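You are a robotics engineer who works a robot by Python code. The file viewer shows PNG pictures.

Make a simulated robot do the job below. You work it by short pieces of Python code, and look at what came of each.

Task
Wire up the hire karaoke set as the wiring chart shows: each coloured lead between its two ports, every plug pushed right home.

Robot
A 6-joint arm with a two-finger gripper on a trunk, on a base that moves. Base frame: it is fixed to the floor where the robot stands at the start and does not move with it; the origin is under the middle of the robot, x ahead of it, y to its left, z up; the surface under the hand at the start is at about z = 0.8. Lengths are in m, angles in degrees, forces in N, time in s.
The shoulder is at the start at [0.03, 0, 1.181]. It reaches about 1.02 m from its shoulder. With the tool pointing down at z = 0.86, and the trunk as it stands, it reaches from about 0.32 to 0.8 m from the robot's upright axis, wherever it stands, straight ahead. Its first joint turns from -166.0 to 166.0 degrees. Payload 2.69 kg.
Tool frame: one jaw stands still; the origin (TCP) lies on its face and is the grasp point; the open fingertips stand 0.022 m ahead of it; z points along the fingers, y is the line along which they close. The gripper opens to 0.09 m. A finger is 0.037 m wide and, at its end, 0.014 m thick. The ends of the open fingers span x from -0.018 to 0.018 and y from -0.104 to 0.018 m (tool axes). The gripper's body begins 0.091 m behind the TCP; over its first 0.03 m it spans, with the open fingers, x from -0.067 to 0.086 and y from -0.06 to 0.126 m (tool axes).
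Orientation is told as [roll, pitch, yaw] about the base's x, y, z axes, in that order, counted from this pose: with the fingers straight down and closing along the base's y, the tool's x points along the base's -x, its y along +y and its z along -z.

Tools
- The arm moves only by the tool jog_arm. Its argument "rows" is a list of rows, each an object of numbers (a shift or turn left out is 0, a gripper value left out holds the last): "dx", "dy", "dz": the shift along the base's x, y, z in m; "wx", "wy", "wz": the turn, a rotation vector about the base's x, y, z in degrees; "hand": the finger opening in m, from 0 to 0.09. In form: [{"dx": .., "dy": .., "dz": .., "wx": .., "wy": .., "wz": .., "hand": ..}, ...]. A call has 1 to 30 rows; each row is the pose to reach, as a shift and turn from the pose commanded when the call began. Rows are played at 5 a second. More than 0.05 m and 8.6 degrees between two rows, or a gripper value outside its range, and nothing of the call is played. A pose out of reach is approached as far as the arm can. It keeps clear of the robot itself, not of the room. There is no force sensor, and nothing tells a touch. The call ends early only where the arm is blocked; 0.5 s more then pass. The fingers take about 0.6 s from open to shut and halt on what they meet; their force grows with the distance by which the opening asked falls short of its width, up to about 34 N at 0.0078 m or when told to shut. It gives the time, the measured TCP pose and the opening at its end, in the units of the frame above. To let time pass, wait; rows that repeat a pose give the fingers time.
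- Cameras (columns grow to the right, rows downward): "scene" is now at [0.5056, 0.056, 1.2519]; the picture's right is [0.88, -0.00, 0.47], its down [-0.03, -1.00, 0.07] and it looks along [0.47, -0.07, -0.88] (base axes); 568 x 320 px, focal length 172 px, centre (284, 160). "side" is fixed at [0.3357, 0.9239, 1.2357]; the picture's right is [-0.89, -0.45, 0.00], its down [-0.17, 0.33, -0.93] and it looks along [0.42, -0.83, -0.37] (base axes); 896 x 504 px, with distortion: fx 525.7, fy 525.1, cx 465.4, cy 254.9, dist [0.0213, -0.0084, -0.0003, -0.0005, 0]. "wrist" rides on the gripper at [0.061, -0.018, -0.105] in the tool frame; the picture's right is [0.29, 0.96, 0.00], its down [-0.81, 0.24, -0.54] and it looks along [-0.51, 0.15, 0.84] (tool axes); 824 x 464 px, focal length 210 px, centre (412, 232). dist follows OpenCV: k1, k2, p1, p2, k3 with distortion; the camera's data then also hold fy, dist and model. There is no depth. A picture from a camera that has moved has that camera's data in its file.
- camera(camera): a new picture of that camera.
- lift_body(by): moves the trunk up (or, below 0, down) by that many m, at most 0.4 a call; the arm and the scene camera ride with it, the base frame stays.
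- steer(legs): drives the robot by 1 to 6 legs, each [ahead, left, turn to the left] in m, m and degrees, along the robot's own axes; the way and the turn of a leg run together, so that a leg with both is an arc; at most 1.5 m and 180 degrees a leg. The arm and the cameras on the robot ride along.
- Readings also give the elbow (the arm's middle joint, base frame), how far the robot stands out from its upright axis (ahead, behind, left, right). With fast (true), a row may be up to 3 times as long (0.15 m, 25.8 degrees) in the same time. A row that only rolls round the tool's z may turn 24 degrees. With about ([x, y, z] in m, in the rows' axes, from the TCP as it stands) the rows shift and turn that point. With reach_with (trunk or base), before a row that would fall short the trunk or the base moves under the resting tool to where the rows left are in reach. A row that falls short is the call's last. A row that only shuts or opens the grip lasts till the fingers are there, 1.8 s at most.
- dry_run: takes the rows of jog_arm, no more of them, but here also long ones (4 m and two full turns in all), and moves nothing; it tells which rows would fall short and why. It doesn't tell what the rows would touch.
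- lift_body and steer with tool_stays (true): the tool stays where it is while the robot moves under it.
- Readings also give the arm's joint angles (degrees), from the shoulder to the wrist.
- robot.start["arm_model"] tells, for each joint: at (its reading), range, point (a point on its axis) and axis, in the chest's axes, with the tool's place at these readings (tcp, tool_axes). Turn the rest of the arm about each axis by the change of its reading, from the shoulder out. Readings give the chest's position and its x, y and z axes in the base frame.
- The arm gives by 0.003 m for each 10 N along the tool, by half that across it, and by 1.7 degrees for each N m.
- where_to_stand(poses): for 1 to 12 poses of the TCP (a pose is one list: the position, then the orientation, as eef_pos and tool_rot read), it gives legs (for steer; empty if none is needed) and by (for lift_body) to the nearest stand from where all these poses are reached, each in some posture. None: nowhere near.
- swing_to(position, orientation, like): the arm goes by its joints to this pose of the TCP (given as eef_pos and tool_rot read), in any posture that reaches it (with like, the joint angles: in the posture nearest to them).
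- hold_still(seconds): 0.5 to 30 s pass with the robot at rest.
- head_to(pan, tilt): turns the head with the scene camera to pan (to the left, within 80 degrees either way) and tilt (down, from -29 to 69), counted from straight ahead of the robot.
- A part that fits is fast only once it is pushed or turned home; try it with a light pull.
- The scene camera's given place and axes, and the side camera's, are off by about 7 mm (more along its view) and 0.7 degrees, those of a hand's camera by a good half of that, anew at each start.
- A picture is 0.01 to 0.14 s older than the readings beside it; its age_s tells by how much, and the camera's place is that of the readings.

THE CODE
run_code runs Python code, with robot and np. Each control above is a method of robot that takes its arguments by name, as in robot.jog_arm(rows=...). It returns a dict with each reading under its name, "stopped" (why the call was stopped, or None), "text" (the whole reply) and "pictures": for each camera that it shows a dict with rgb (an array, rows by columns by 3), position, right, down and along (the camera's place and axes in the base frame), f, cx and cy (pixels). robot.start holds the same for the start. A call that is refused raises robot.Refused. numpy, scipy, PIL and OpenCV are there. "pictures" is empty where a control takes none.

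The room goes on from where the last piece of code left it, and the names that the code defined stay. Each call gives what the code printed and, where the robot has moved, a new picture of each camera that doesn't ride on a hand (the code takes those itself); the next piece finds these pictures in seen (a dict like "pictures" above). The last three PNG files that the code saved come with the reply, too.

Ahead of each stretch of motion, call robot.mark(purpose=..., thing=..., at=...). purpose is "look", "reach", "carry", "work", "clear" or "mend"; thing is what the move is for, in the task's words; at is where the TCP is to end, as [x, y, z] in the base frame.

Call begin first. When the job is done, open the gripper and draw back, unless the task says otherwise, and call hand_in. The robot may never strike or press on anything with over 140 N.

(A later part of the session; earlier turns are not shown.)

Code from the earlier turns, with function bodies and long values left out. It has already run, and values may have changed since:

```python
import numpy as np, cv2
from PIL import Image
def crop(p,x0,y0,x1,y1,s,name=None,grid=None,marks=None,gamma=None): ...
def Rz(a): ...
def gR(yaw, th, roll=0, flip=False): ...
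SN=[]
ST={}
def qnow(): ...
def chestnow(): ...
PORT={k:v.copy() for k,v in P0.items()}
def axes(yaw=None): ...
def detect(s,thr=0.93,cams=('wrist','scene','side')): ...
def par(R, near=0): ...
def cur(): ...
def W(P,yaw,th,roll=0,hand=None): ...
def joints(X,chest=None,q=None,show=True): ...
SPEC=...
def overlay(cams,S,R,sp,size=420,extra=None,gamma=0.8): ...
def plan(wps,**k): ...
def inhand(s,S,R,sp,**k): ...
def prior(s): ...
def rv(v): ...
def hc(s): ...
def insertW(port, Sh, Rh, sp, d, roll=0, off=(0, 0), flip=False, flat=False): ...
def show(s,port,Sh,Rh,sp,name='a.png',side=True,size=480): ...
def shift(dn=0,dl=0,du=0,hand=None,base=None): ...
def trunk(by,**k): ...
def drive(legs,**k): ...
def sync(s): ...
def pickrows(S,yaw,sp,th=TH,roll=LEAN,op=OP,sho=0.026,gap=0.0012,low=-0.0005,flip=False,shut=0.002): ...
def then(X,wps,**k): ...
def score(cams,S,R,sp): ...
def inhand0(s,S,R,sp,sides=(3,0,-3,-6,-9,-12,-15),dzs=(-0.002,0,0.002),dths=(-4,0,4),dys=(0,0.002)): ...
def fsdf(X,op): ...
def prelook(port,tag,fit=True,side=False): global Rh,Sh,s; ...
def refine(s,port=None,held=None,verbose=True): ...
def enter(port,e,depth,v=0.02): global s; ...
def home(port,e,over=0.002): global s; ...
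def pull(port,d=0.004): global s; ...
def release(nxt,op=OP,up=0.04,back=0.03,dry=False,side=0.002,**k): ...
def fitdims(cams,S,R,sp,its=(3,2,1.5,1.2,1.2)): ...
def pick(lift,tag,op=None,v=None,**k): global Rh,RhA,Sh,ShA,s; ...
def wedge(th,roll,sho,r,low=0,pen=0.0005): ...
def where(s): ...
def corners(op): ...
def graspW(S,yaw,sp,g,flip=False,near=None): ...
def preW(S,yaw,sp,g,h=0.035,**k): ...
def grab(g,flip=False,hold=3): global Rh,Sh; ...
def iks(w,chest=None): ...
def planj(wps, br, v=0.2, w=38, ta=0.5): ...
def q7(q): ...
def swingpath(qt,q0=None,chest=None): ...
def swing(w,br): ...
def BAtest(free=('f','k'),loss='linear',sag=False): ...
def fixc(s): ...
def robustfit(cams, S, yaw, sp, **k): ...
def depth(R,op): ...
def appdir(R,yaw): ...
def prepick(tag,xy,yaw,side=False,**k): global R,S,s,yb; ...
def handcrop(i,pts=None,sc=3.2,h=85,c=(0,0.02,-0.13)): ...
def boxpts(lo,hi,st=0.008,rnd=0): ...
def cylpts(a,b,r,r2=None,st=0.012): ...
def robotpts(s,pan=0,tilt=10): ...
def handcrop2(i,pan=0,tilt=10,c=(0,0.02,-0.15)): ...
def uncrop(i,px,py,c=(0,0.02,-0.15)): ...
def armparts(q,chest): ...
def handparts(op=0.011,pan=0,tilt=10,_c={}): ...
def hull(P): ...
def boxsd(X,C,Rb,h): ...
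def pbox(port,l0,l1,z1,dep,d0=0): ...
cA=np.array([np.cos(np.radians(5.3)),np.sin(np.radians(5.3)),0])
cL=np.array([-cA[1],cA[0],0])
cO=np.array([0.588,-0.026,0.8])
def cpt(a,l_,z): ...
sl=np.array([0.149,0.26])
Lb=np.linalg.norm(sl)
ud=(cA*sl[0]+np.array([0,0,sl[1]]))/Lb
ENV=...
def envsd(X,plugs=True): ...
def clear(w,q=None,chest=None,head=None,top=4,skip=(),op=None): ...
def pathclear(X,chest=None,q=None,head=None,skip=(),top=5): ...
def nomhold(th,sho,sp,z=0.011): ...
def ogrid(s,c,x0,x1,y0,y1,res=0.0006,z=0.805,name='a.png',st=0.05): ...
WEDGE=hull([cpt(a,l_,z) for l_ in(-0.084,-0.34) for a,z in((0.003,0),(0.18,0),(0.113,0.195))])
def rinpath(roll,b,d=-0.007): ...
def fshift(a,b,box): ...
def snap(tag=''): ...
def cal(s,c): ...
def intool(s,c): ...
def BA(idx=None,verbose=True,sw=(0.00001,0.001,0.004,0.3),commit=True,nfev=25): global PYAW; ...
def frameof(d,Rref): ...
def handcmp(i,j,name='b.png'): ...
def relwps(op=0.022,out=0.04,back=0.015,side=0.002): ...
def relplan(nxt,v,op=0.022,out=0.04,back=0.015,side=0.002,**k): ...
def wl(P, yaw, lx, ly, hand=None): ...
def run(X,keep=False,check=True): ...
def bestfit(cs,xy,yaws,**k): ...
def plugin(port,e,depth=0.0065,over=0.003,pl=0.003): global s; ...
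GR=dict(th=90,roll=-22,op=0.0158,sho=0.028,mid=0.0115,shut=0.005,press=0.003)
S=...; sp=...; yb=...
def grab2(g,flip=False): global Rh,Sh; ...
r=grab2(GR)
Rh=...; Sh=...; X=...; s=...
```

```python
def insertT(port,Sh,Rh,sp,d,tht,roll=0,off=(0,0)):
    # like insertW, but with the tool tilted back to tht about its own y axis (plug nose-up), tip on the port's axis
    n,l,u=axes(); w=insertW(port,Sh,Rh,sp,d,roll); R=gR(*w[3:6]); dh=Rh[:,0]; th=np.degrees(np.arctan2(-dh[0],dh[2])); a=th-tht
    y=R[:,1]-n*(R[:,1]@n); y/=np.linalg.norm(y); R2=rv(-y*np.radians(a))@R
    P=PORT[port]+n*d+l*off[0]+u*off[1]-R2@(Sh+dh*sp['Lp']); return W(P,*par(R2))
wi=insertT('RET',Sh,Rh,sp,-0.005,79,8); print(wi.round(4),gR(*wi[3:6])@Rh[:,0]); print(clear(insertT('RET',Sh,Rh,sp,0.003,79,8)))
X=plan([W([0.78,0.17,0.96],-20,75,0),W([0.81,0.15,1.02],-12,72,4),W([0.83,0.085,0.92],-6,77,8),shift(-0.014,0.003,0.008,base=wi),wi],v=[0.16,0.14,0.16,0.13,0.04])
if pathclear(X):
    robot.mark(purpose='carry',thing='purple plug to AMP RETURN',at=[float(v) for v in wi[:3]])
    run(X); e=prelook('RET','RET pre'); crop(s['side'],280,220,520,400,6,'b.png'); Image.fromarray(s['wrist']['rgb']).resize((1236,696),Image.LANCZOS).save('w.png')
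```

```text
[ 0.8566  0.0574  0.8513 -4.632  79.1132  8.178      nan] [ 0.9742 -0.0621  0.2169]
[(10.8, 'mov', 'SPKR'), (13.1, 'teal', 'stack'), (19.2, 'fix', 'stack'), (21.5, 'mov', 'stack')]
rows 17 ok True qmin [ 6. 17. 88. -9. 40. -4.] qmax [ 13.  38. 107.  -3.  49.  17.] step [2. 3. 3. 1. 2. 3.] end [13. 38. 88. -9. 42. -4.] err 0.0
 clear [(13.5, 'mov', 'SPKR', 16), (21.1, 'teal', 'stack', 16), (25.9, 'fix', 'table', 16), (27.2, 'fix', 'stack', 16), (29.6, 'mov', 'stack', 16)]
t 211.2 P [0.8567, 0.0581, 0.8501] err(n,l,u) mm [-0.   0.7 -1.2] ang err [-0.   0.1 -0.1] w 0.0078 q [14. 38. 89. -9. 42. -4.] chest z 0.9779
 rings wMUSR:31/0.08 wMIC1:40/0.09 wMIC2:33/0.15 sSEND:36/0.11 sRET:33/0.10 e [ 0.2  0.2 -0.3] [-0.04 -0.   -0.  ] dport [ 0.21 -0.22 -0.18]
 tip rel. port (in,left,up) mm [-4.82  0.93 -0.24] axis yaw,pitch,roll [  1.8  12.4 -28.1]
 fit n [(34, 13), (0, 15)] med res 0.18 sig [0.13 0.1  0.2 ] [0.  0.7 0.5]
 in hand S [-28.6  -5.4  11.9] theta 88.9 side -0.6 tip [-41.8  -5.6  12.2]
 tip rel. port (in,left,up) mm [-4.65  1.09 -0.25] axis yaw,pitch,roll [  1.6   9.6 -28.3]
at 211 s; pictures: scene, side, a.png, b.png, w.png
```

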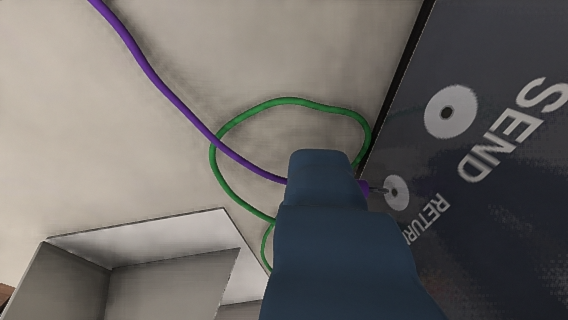

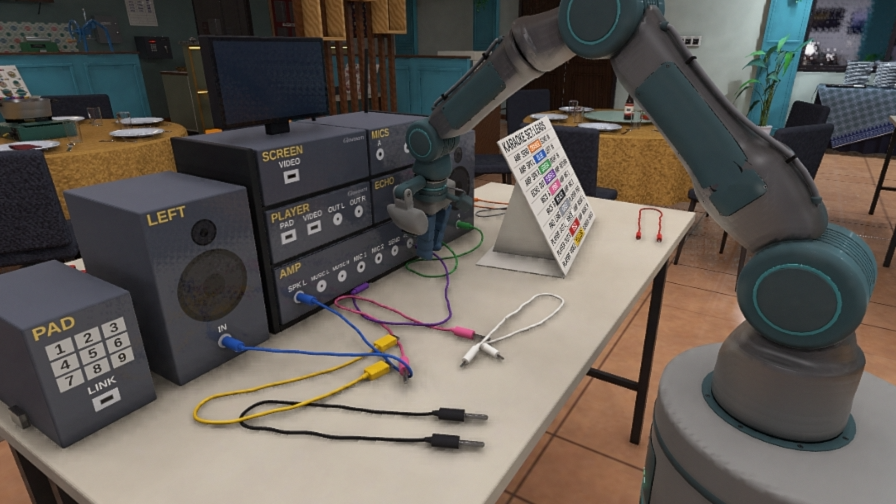

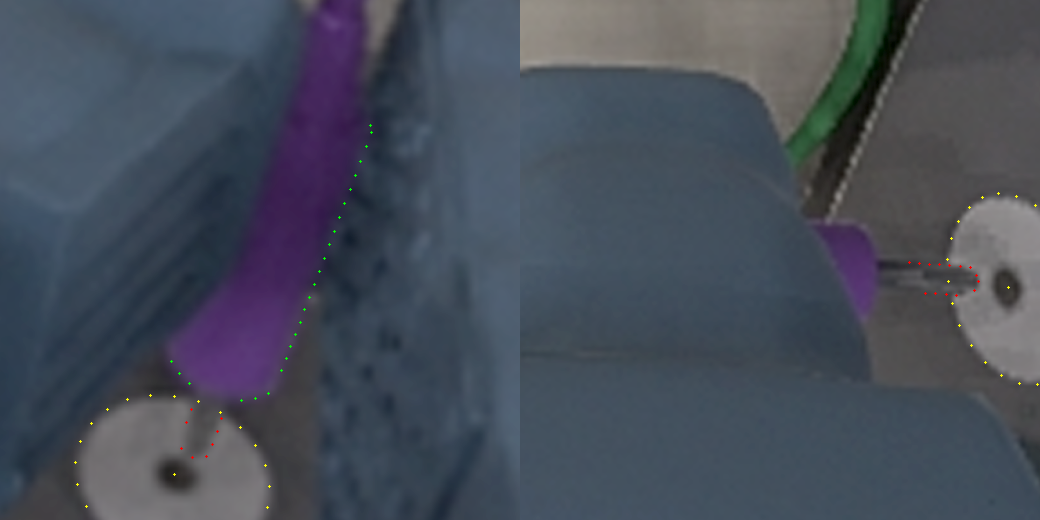

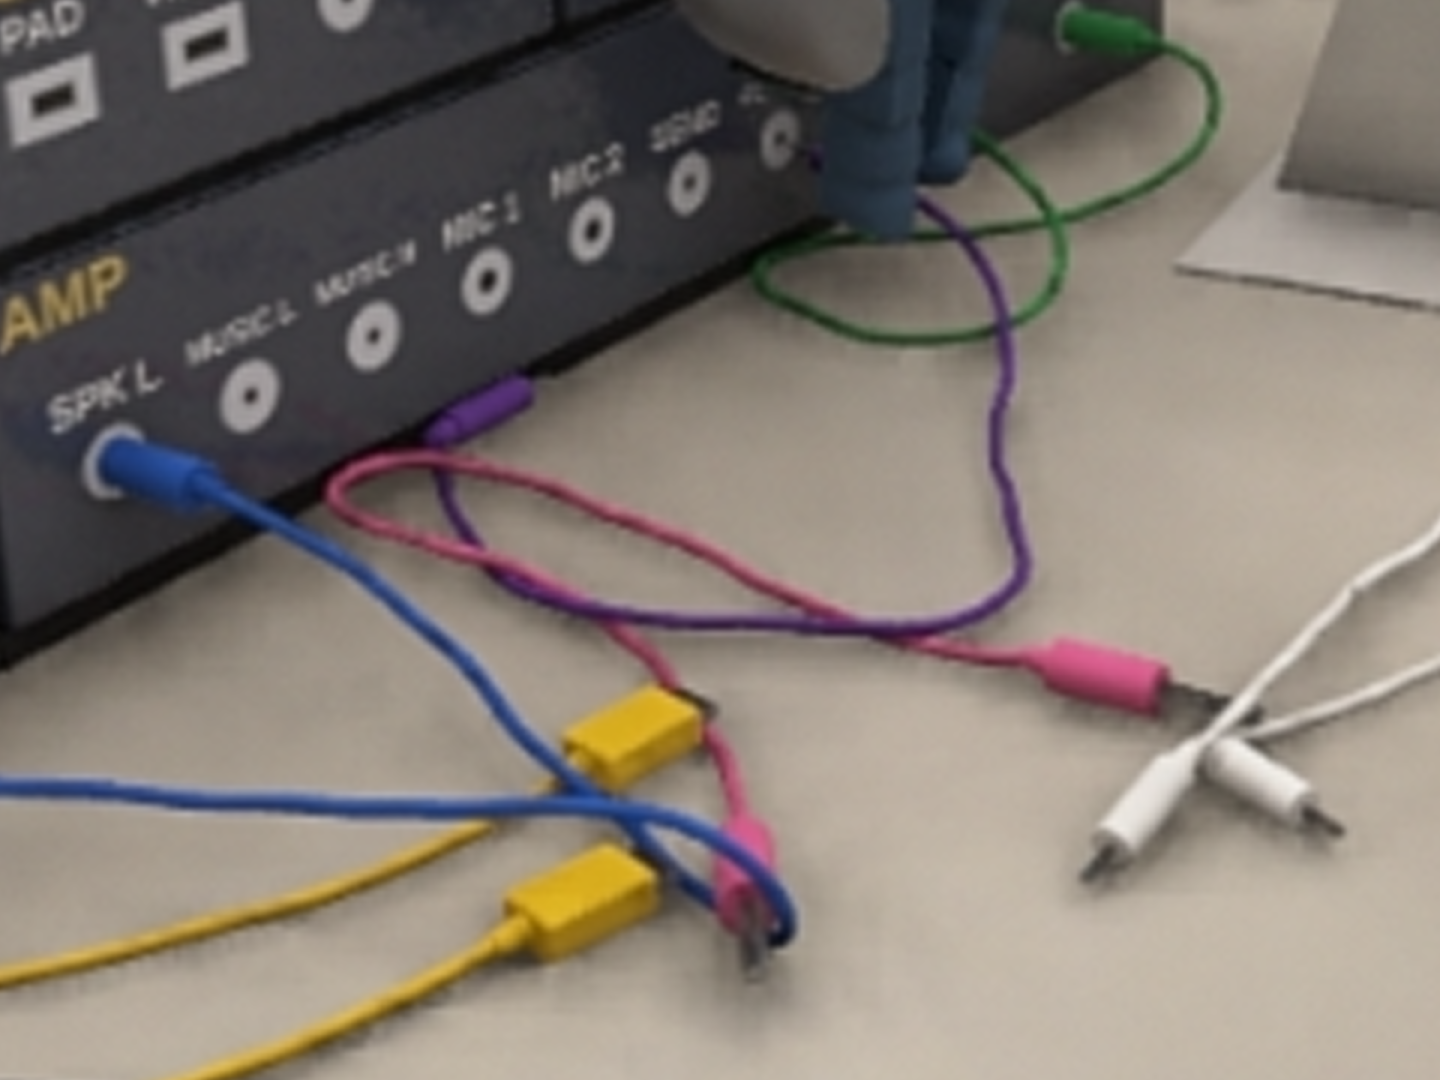

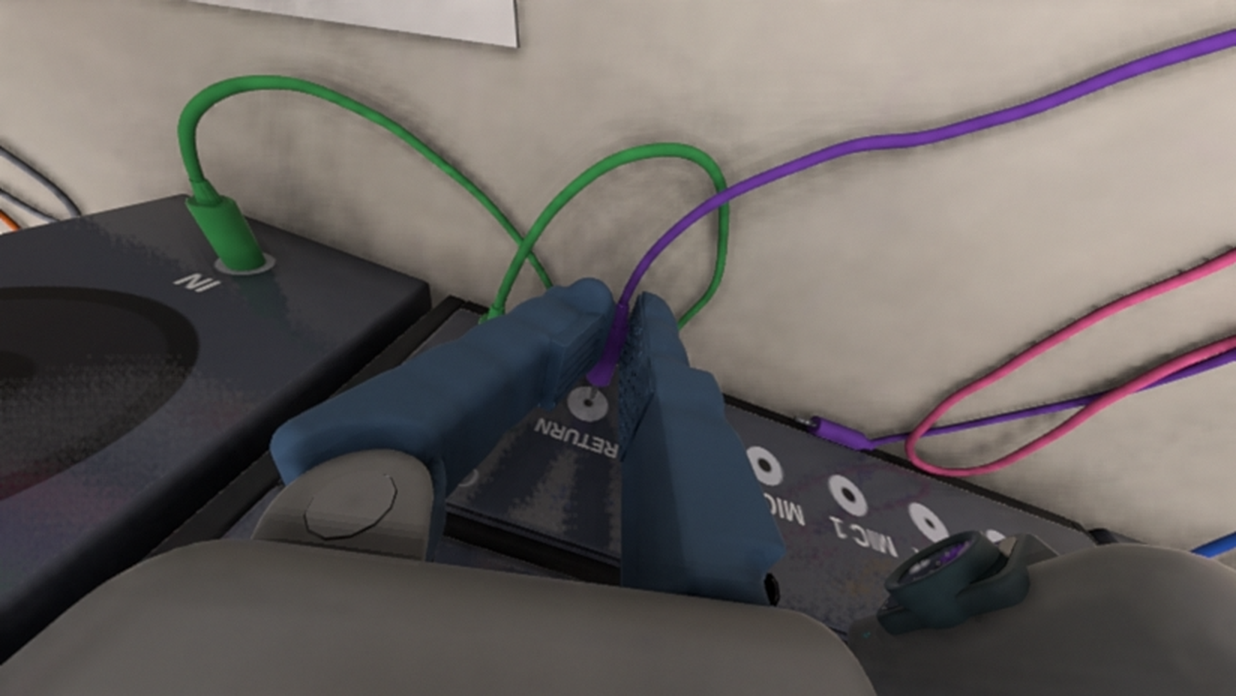

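```python
for P_ in ((0.82,0.25,1.385),(0.78,0.25,1.385),(0.74,0.15,1.385)):
    for th in (35,45,55):
        w=W(P_,-20,th,0); qs=[q for q in iks(w) if q[4]>0]; print(P_,th,[q.round(0).tolist() for q in qs],clear(w,top=2))
X=plan([shift(-0.03,0.015,0.02),W([0.80,0.17,1.0],-12,72,2),W([0.80,0.25,1.2],-20,58,0),W([0.80,0.25,1.385],-20,42,0)],v=[0.1,0.2,0.18,0.14]); pathclear(X)
```

```text
(0.82, 0.25, 1.385) 35 [[-11.0, 4.0, 70.0, -29.0, 59.0, 35.0]] [(151.1, 'fix', 'mon'), (166.4, 'mov', 'mon')]
(0.82, 0.25, 1.385) 45 [[-9.0, 10.0, 57.0, -21.0, 73.0, 27.0]] [(148.9, 'fix', 'mon'), (164.9, 'mov', 'mon')]
(0.82, 0.25, 1.385) 55 [[-7.0, 19.0, 39.0, -15.0, 90.0, 22.0]] [(147.1, 'fix', 'mon'), (163.5, 'mov', 'mon')]
(0.78, 0.25, 1.385) 35 [[-12.0, -2.0, 77.0, -30.0, 58.0, 36.0]] [(185.4, 'fix', 'mon'), (201.3, 'mov', 'mon')]
(0.78, 0.25, 1.385) 45 [[-10.0, 4.0, 65.0, -22.0, 72.0, 29.0]] [(183.3, 'fix', 'mon'), (200.1, 'mov', 'mon')]
(0.78, 0.25, 1.385) 55 [[-8.0, 11.0, 51.0, -15.0, 86.0, 24.0]] [(181.9, 'fix', 'mon'), (198.4, 'mov', 'mon')]
(0.74, 0.15, 1.385) 35 [[4.0, -8.0, 83.0, -16.0, 52.0, 19.0]] [(207.6, 'mov', 'wedge'), (212.7, 'fix', 'mon')]
(0.74, 0.15, 1.385) 45 [[5.0, -3.0, 72.0, -11.0, 67.0, 15.0]] [(207.4, 'mov', 'wedge'), (210.8, 'fix', 'mon')]
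(0.74, 0.15, 1.385) 55 [[6.0, 4.0, 60.0, -8.0, 82.0, 12.0]] [(207.2, 'mov', 'wedge'), (209.7, 'fix', 'mon')]
rows 21 ok True qmin [-10.   4.  65. -23.  41.  -4.] qmax [ 14.  38. 100.  -6.  68.  31.] step [2. 4. 4. 2. 2. 4.] end [-10.   5.  65. -23.  68.  30.] err 0.0
 clear [(15.8, 'mov', 'SPKR', 0), (24.0, 'teal', 'stack', 0), (26.6, 'fix', 'table', 0), (30.2, 'fix', 'stack', 0), (32.6, 'mov', 'stack', 0)]
at 211 s; pictures: none, as the robot has not moved
```

```python
robot.mark(purpose='mend',thing='purple lead: lift its second plug away from the amp',at=[0.80,0.25,1.385])
run(X); s=snap('purple high'); crop(s['side'],260,150,540,400,5,'b.png')
```

```text
t 216.6 P [0.8003, 0.2487, 1.386] err(n,l,u) mm [ 0.4 -1.3  1. ] ang err [ 0.1 -0.   0.5] w 0.0078 q [-10.   5.  65. -24.  68.  30.] chest z 0.9793
at 218 s; pictures: scene, side, b.png
```

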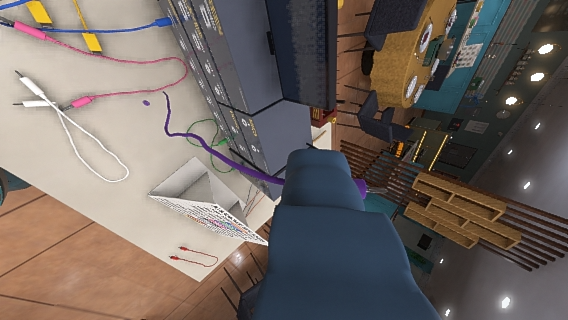

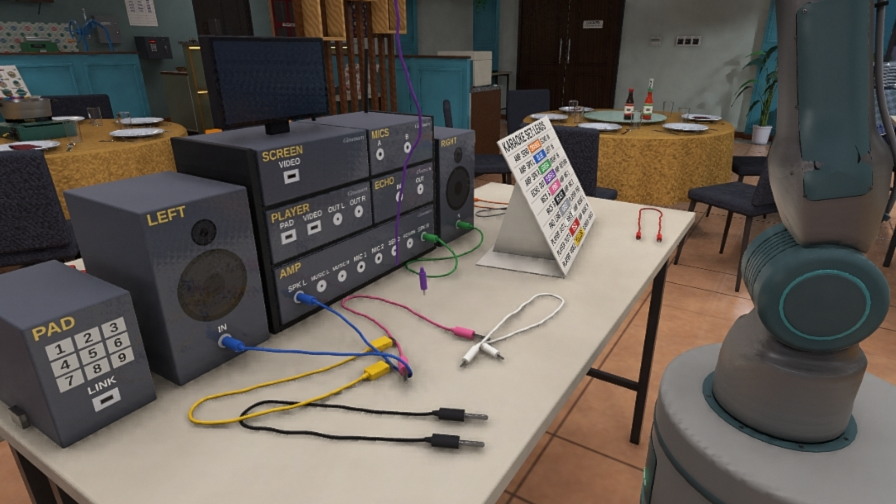

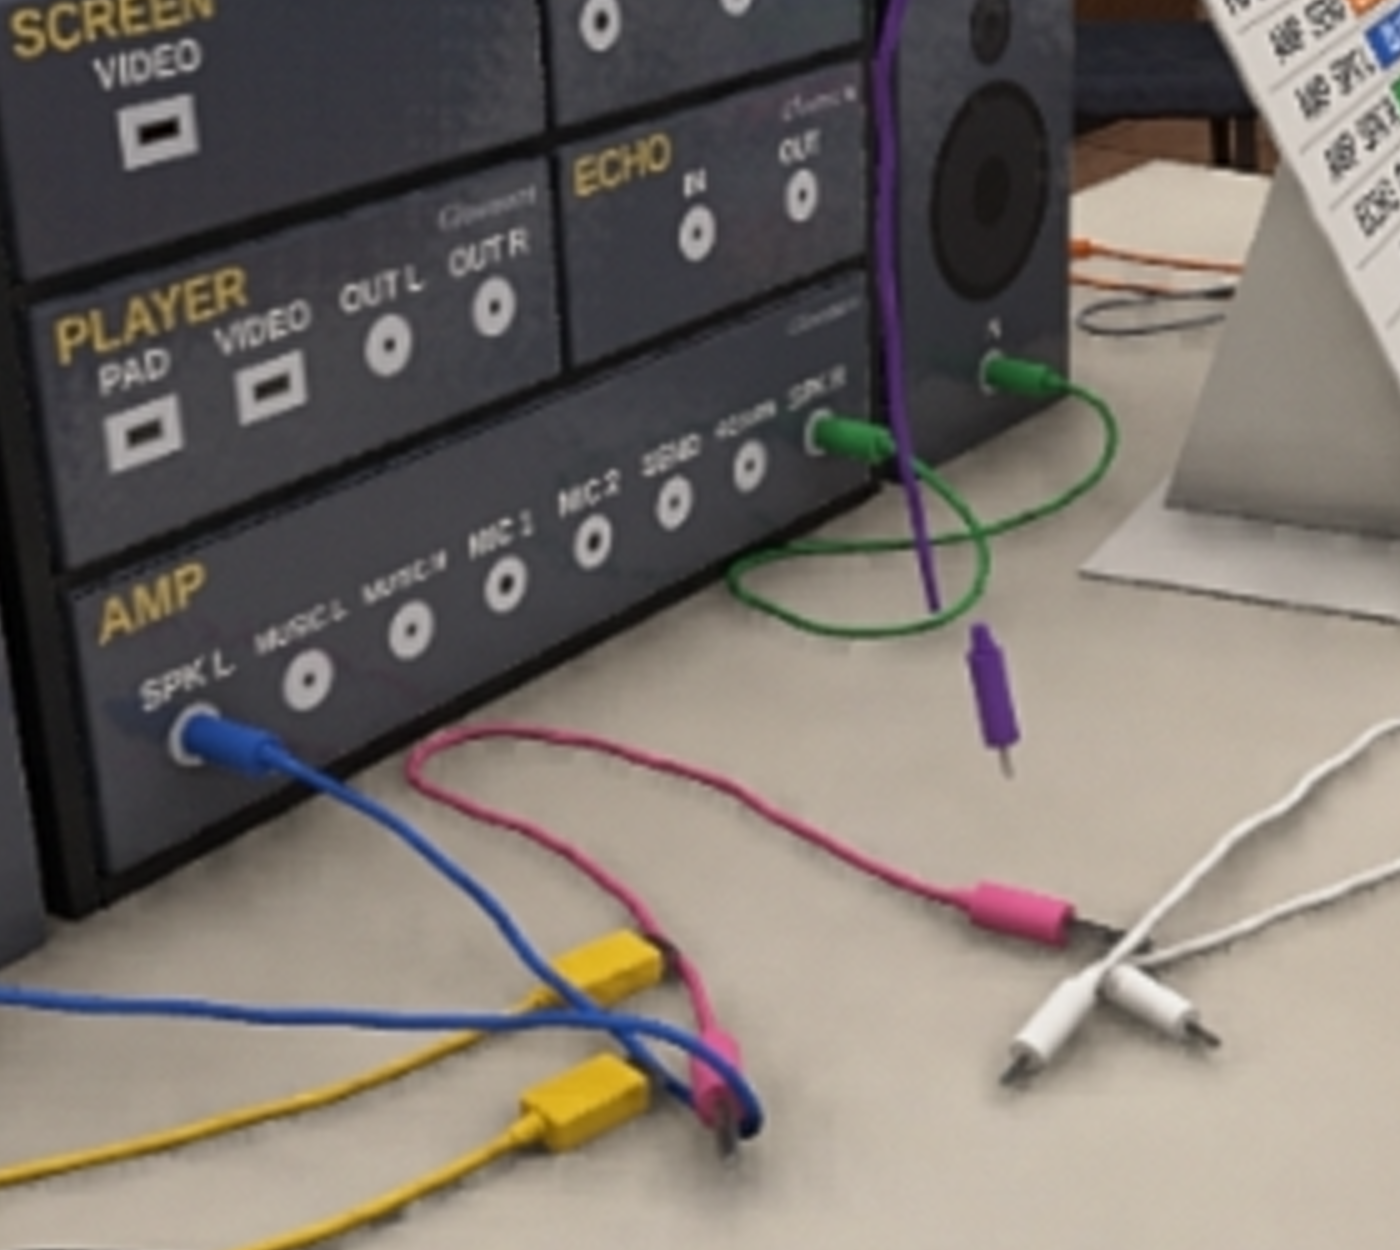

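```python
X=plan([W([0.755,0.14,1.375],-12,44,0),W([0.75,0.11,1.2],-8,58,0),W([0.745,0.085,1.0],-3,78,-6),W([0.74,0.075,0.865],0,90,-18)],v=[0.1,0.15,0.17,0.13]); 
if pathclear(X):
    robot.mark(purpose='mend',thing='purple lead: lay it on open table',at=[0.74,0.075,0.865])
    run(X); s=snap('purple laid'); crop(s['side'],340,200,620,400,5,'b.png'); Image.fromarray(s['wrist']['rgb']).resize((1236,696),Image.LANCZOS).save('w.png')
```

```text
rows 26 ok True qmin [-10.  -2.  65. -24.  55. -36.] qmax [ 25.  33. 100.  19.  68.  30.] step [3. 3. 4. 4. 1. 5.] end [ 25.  33.  96.  19.  60. -36.] err 0.0
 clear [(-3.2, 'body', 'board', 24), (-2.9, 'j5', 'board', 25), (18.5, 'cam', 'board', 25), (26.2, 'mov', 'board', 21), (42.8, 'mov', 'table', 25)]
t 224.5 P [0.74, 0.077, 0.8646] err(n,l,u) mm [-0.2  2.  -0.4] ang err [-0.4 -0.1 -0.1] w 0.0078 q [ 24.  32.  98.  19.  59. -36.] chest z 0.9787
at 225 s; pictures: scene, side, b.png, w.png
```

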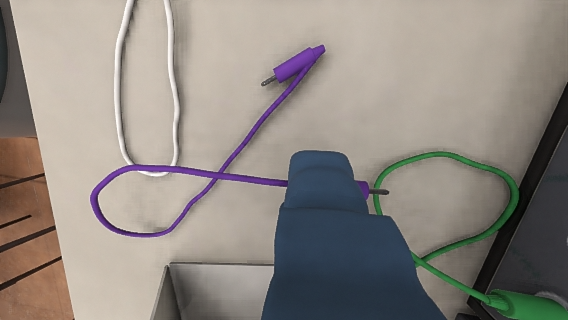

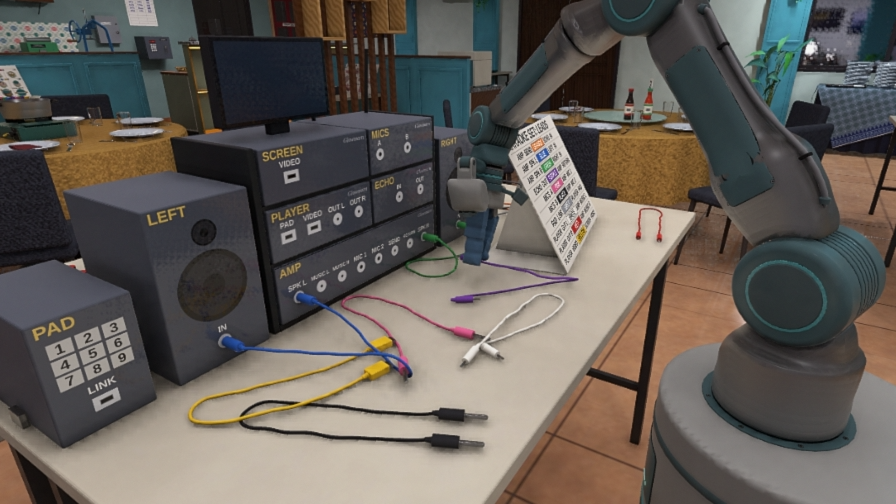

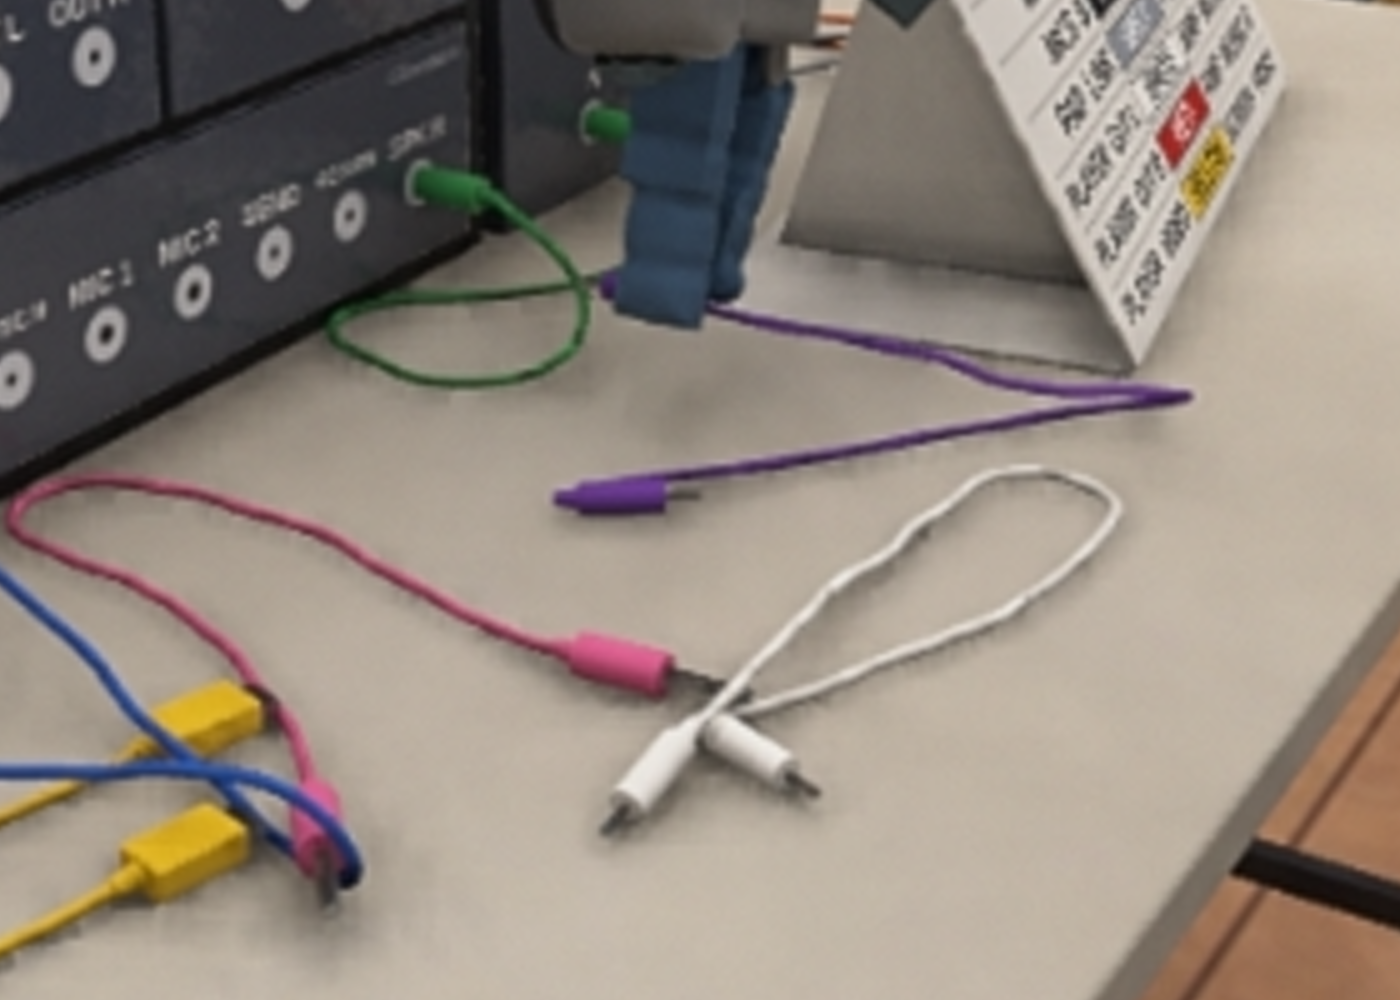

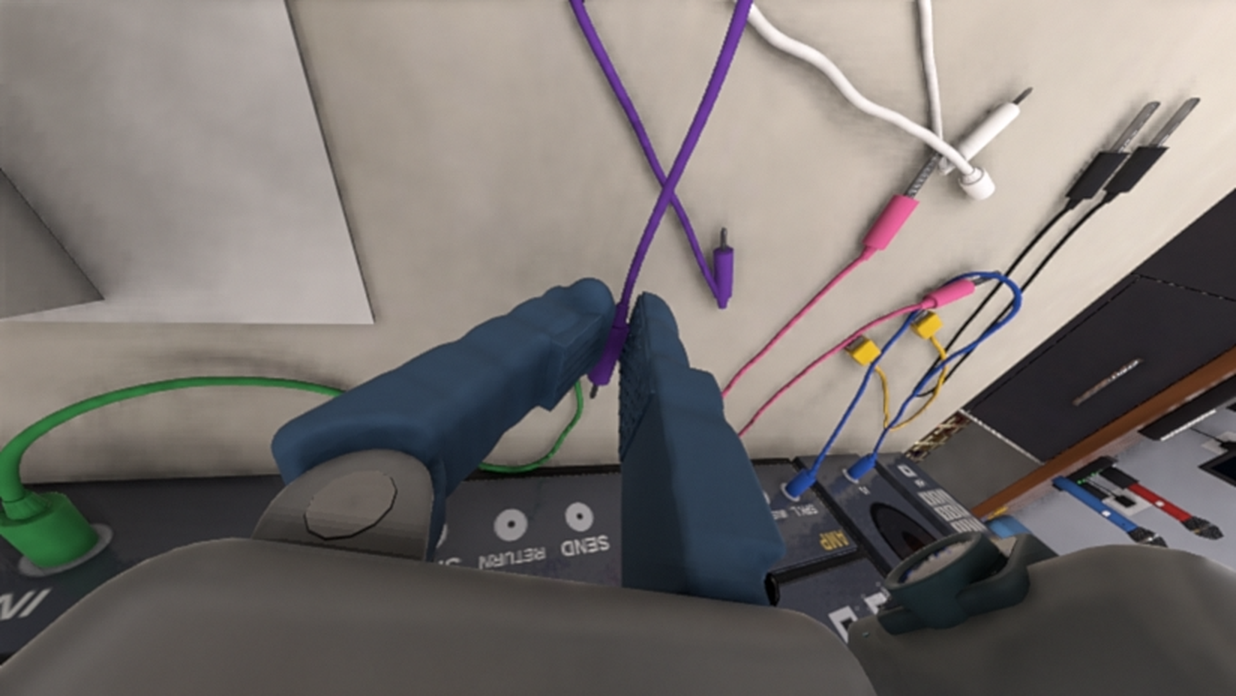

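```python
s=snap('chart nudged'); detect(s,0.94); refine(s)
p=cal(s,'side'); p0=cal(SN[-3],'side'); print(SN[-3]['tag'])
Image.fromarray(np.hstack([crop(q,460,100,620,290,5) for q in (p0,p)])).save('a.png')
a=ogrid(s,'scene',0.5,0.92,-0.12,0.25,0.0005,name=None,st=0.05,z=0.802); b=ogrid(SN[55],'scene',0.5,0.92,-0.12,0.25,0.0005,name=None,st=0.05,z=0.802); Image.fromarray(np.hstack([b,a])).save('b.png')
```

```text
rings wSEND:40/0.05 wRET:27/0.10 wPPAD:21/0.09 wPVID:27/0.26 e [-0.5 -0.4 -0.5] [ 0.01  0.01 -0.01] dport [0. 0. 0.]
purple high
at 225 s; pictures: a.png, b.png
```

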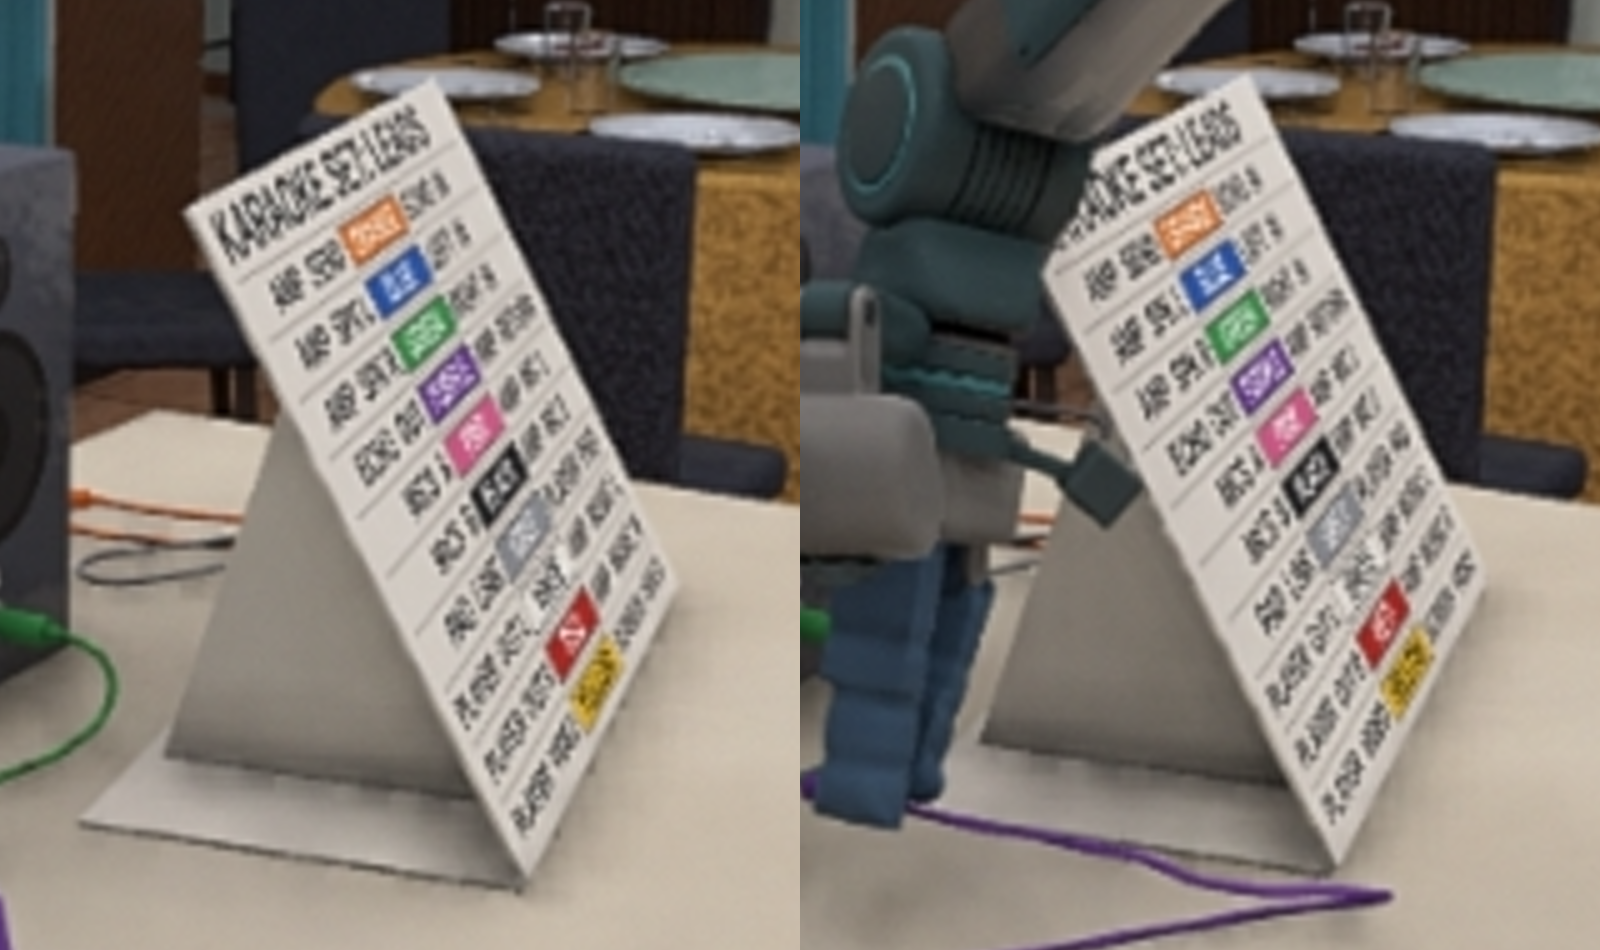

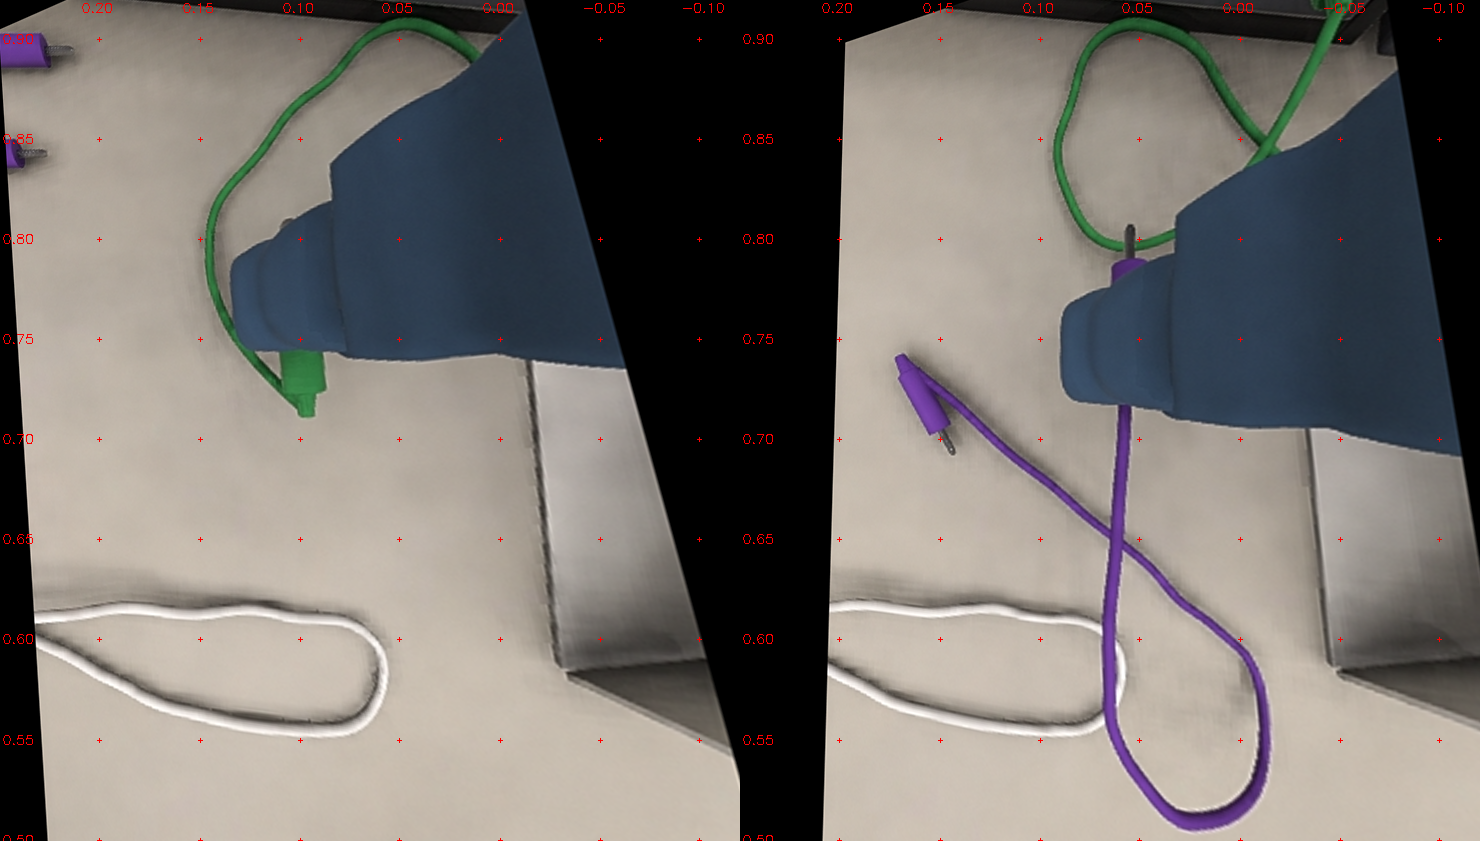

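```python
def setchart(o,yaw):
    global cA,cL,cO,ud,WEDGE
    cA=np.array([np.cos(np.radians(yaw)),np.sin(np.radians(yaw)),0]); cL=np.array([-cA[1],cA[0],0]); cO=np.array([o[0],o[1],0.8]); ud=(cA*sl[0]+np.array([0,0,sl[1]]))/Lb
    ENV['board']=(cO+ud*Lb/2-cL*0.207,np.c_[np.cross(cL,ud),cL,ud],np.array([0.004,0.209,Lb/2+0.003])); ENV['plate']=(cpt(0.095,-0.207,0.002),np.c_[cA,cL,[0,0,1]],np.array([0.095,0.207,0.002]))
    WEDGE=hull([cpt(a,l_,z) for l_ in(-0.08,-0.335) for a,z in((0.003,0),(0.18,0),(0.113,0.195))])
setchart((0.586,-0.044),5.5)
def pathclear(X,chest=None,q=None,head=None,skip=(),top=5,lim=2.0,first=0):
    chest=chest or chestnow(); ok,Q=joints(X,chest,q); best={}
    for i,(x,qq) in enumerate(zip(X,Q[1:])):
        if i<first: continue
        for d,k,e in clear(x,qq,chest,head,top=12,skip=skip):
            if (k,e) not in best or d<best[k,e][0]: best[k,e]=(d,i)
    o=sorted(best.items(),key=lambda z:z[1]); print(' clear',[(v[0],k[0],k[1],v[1]) for k,v in o[:top]])
    bad=[(k,v) for k,v in o if v[0]<(max(lim,6) if k[1] in('board','wedge','mon') else lim)]
    if bad: print(' TOO NEAR',bad)
    return ok and not bad
Sh,Rh=inhand(s,Sh,Rh,sp,rngs=(2,1.5,1.2)); print(clear(cur()[0],qnow()))
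wi=insertT('RET',Sh,Rh,sp,-0.005,79,8)
X=plan([W([0.755,0.095,0.87],0,89,-8),W([0.80,0.085,0.868],-3,83,4),shift(-0.014,0.004,0.006,base=wi),wi],v=[0.08,0.12,0.1,0.04],w=30)
if pathclear(X,first=1):
    robot.mark(purpose='carry',thing='purple plug to AMP RETURN',at=[float(v) for v in wi[:3]])
    run(X); e=prelook('RET','RET pre2'); crop(s['side'],340,200,620,400,5,'b.png')
```

```text
fit n [(43, 14), (0, 24)] med res 0.22 sig [0.2  0.11 0.19] [0.  0.9 0.6]
 in hand S [-28.6  -5.6  12.8] theta 90.3 side -1.2 tip [-41.8  -5.9  12.8]
[(-3.8, 'j5', 'board'), (10.6, 'body', 'board'), (37.3, 'cam', 'board'), (42.4, 'mov', 'table')]
rows 11 ok True qmin [ 13.  31.  88.  -9.  41. -36.] qmax [24. 38. 98. 19. 59. -4.] step [3. 2. 2. 6. 4. 7.] end [14. 38. 88. -9. 42. -4.] err 0.0
 clear [(12.7, 'j5', 'board', 1), (13.3, 'mov', 'SPKR', 10), (21.1, 'teal', 'stack', 10), (26.2, 'fix', 'table', 10), (27.3, 'fix', 'stack', 10)]
t 227.8 P [0.8557, 0.0555, 0.8523] err(n,l,u) mm [-0.7 -1.7  0.6] ang err [ 0.   0.1 -0.1] w 0.0078 q [14. 38. 89. -9. 42. -5.] chest z 0.9787
 rings wMUSR:31/0.09 wMIC1:40/0.10 wMIC2:35/0.15 wRET:11/0.04 sSEND:34/0.11 sRET:36/0.07 e [ 0.3  0.2 -1. ] [-0.03  0.01  0.02] dport [-0.25  0.32  0.2 ]
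 tip rel. port (in,left,up) mm [-5.19 -1.16 -0.09] axis yaw,pitch,roll [  1.7  10.9 -28.2]
 fit n [(39, 13), (0, 11)] med res 0.16 sig [0.15 0.13 0.2 ] [0.  0.9 0.6]
 in hand S [-28.6  -5.5  12. ] theta 89.2 side -0.5 tip [-41.8  -5.6  12.2]
 tip rel. port (in,left,up) mm [-5.33 -0.82  0.44] axis yaw,pitch,roll [  2.2   9.9 -28.4]
at 228 s; pictures: scene, side, a.png, b.png
```

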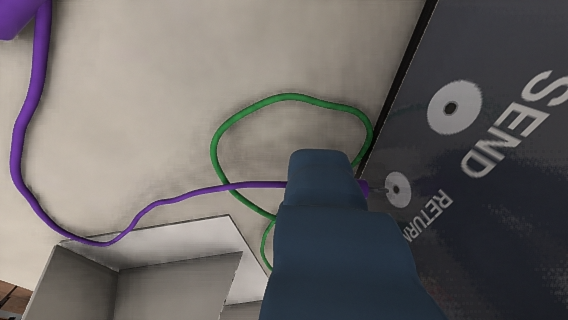

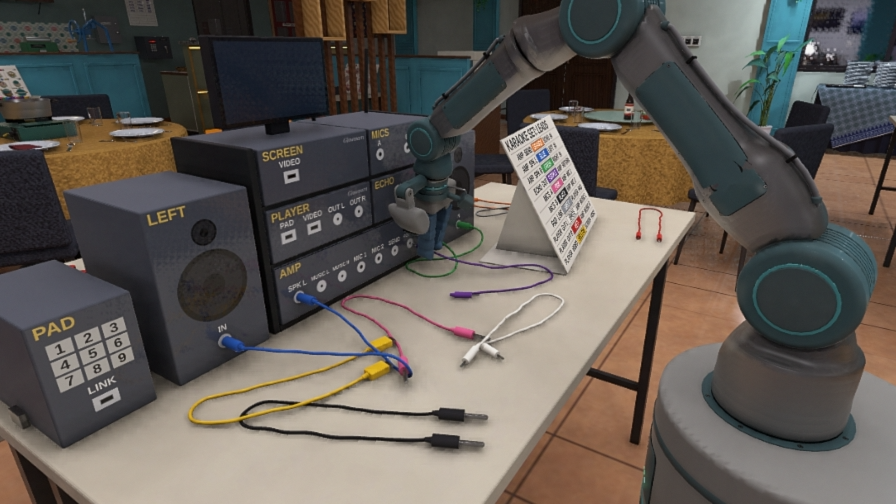

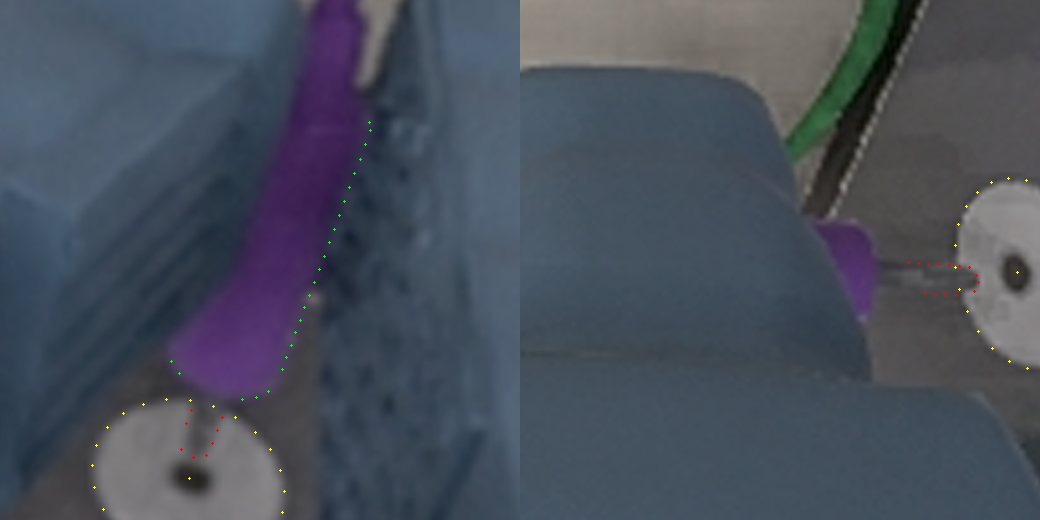

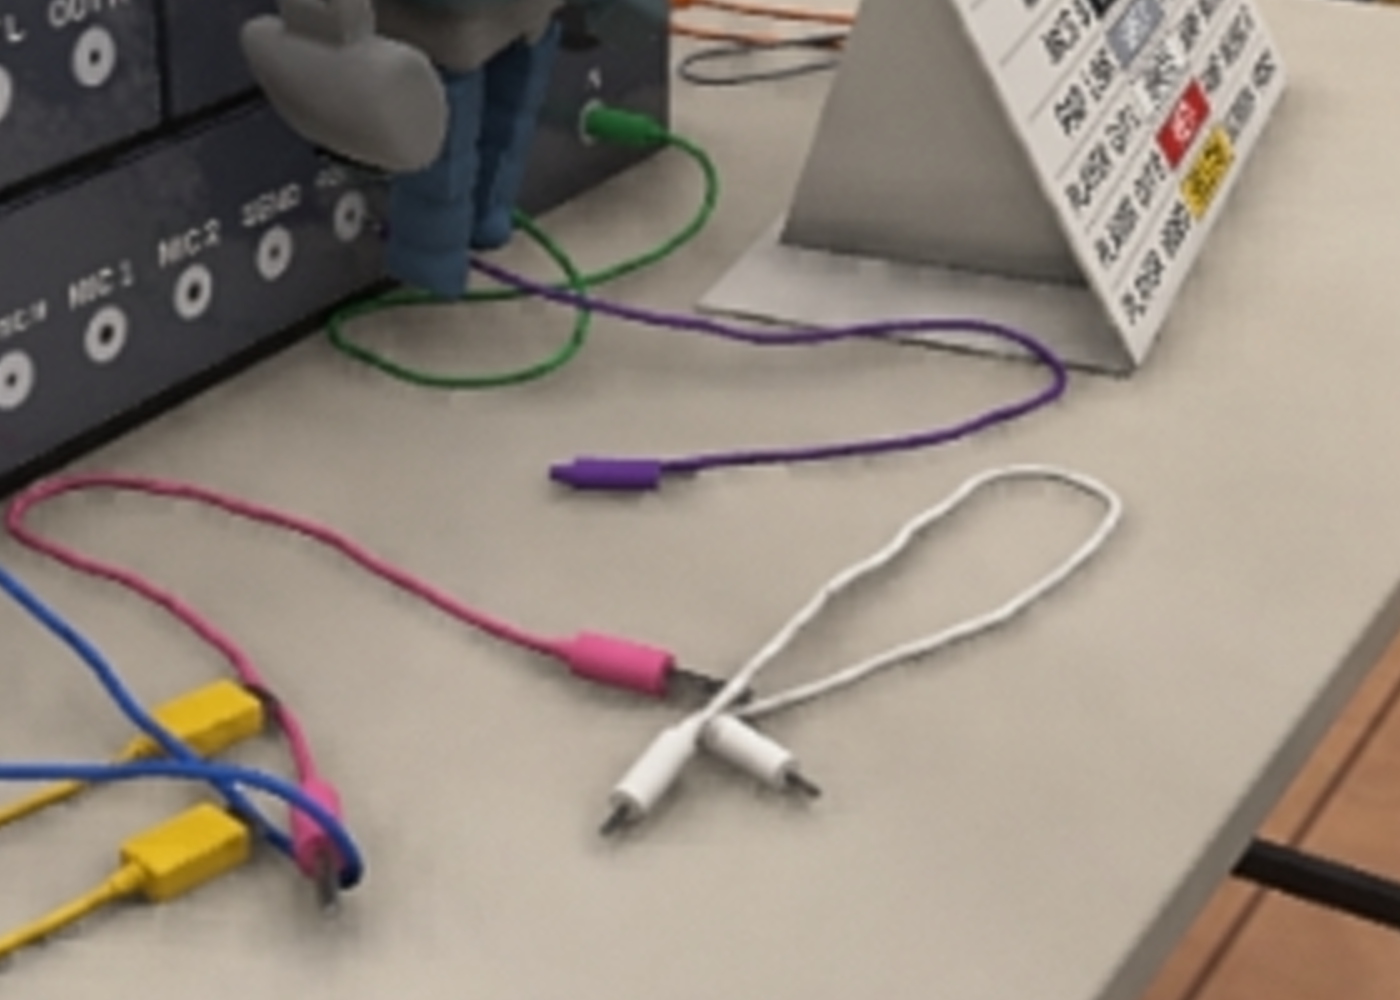

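```python
robot.mark(purpose='work',thing='purple plug into AMP RETURN',at=[float(v) for v in wi[:3]+axes()[0]*0.018])
e=np.array([e[0],-0.001,0.0002-0.0002]); e2=enter('RET',e,0.004,v=0.015); a,b=inhand(s,Sh,Rh,sp,rngs=(2,1.5,1.2),parts=(0,),sig=(0.002,0.001,0.001,0.01,2,2)); show(s,'RET',Sh,Rh,sp,side=False,size=520); handcmp(len(SN)-2,len(SN)-1)
```

```text
t 229.0 P [0.863, 0.0562, 0.8519] err(n,l,u) mm [-2.1  0.4 -0.4] ang err [0.  0.1 0. ] w 0.0078 q [14. 39. 87. -9. 43. -5.] chest z 0.9787
 tip rel. port (in,left,up) mm [1.99 0.41 0.82] axis yaw,pitch,roll [  2.2   9.8 -28.4]
 fit n [(38, 0), (0, 0)] med res 0.08 sig [0.79 0.5  0.77] [0.  1.7 1.1]
 in hand S [-27.9  -5.3  11.9] theta 89.6 side -0.2 tip [-41.1  -5.3  12. ]
at 229 s; pictures: scene, side, a.png, b.png
```

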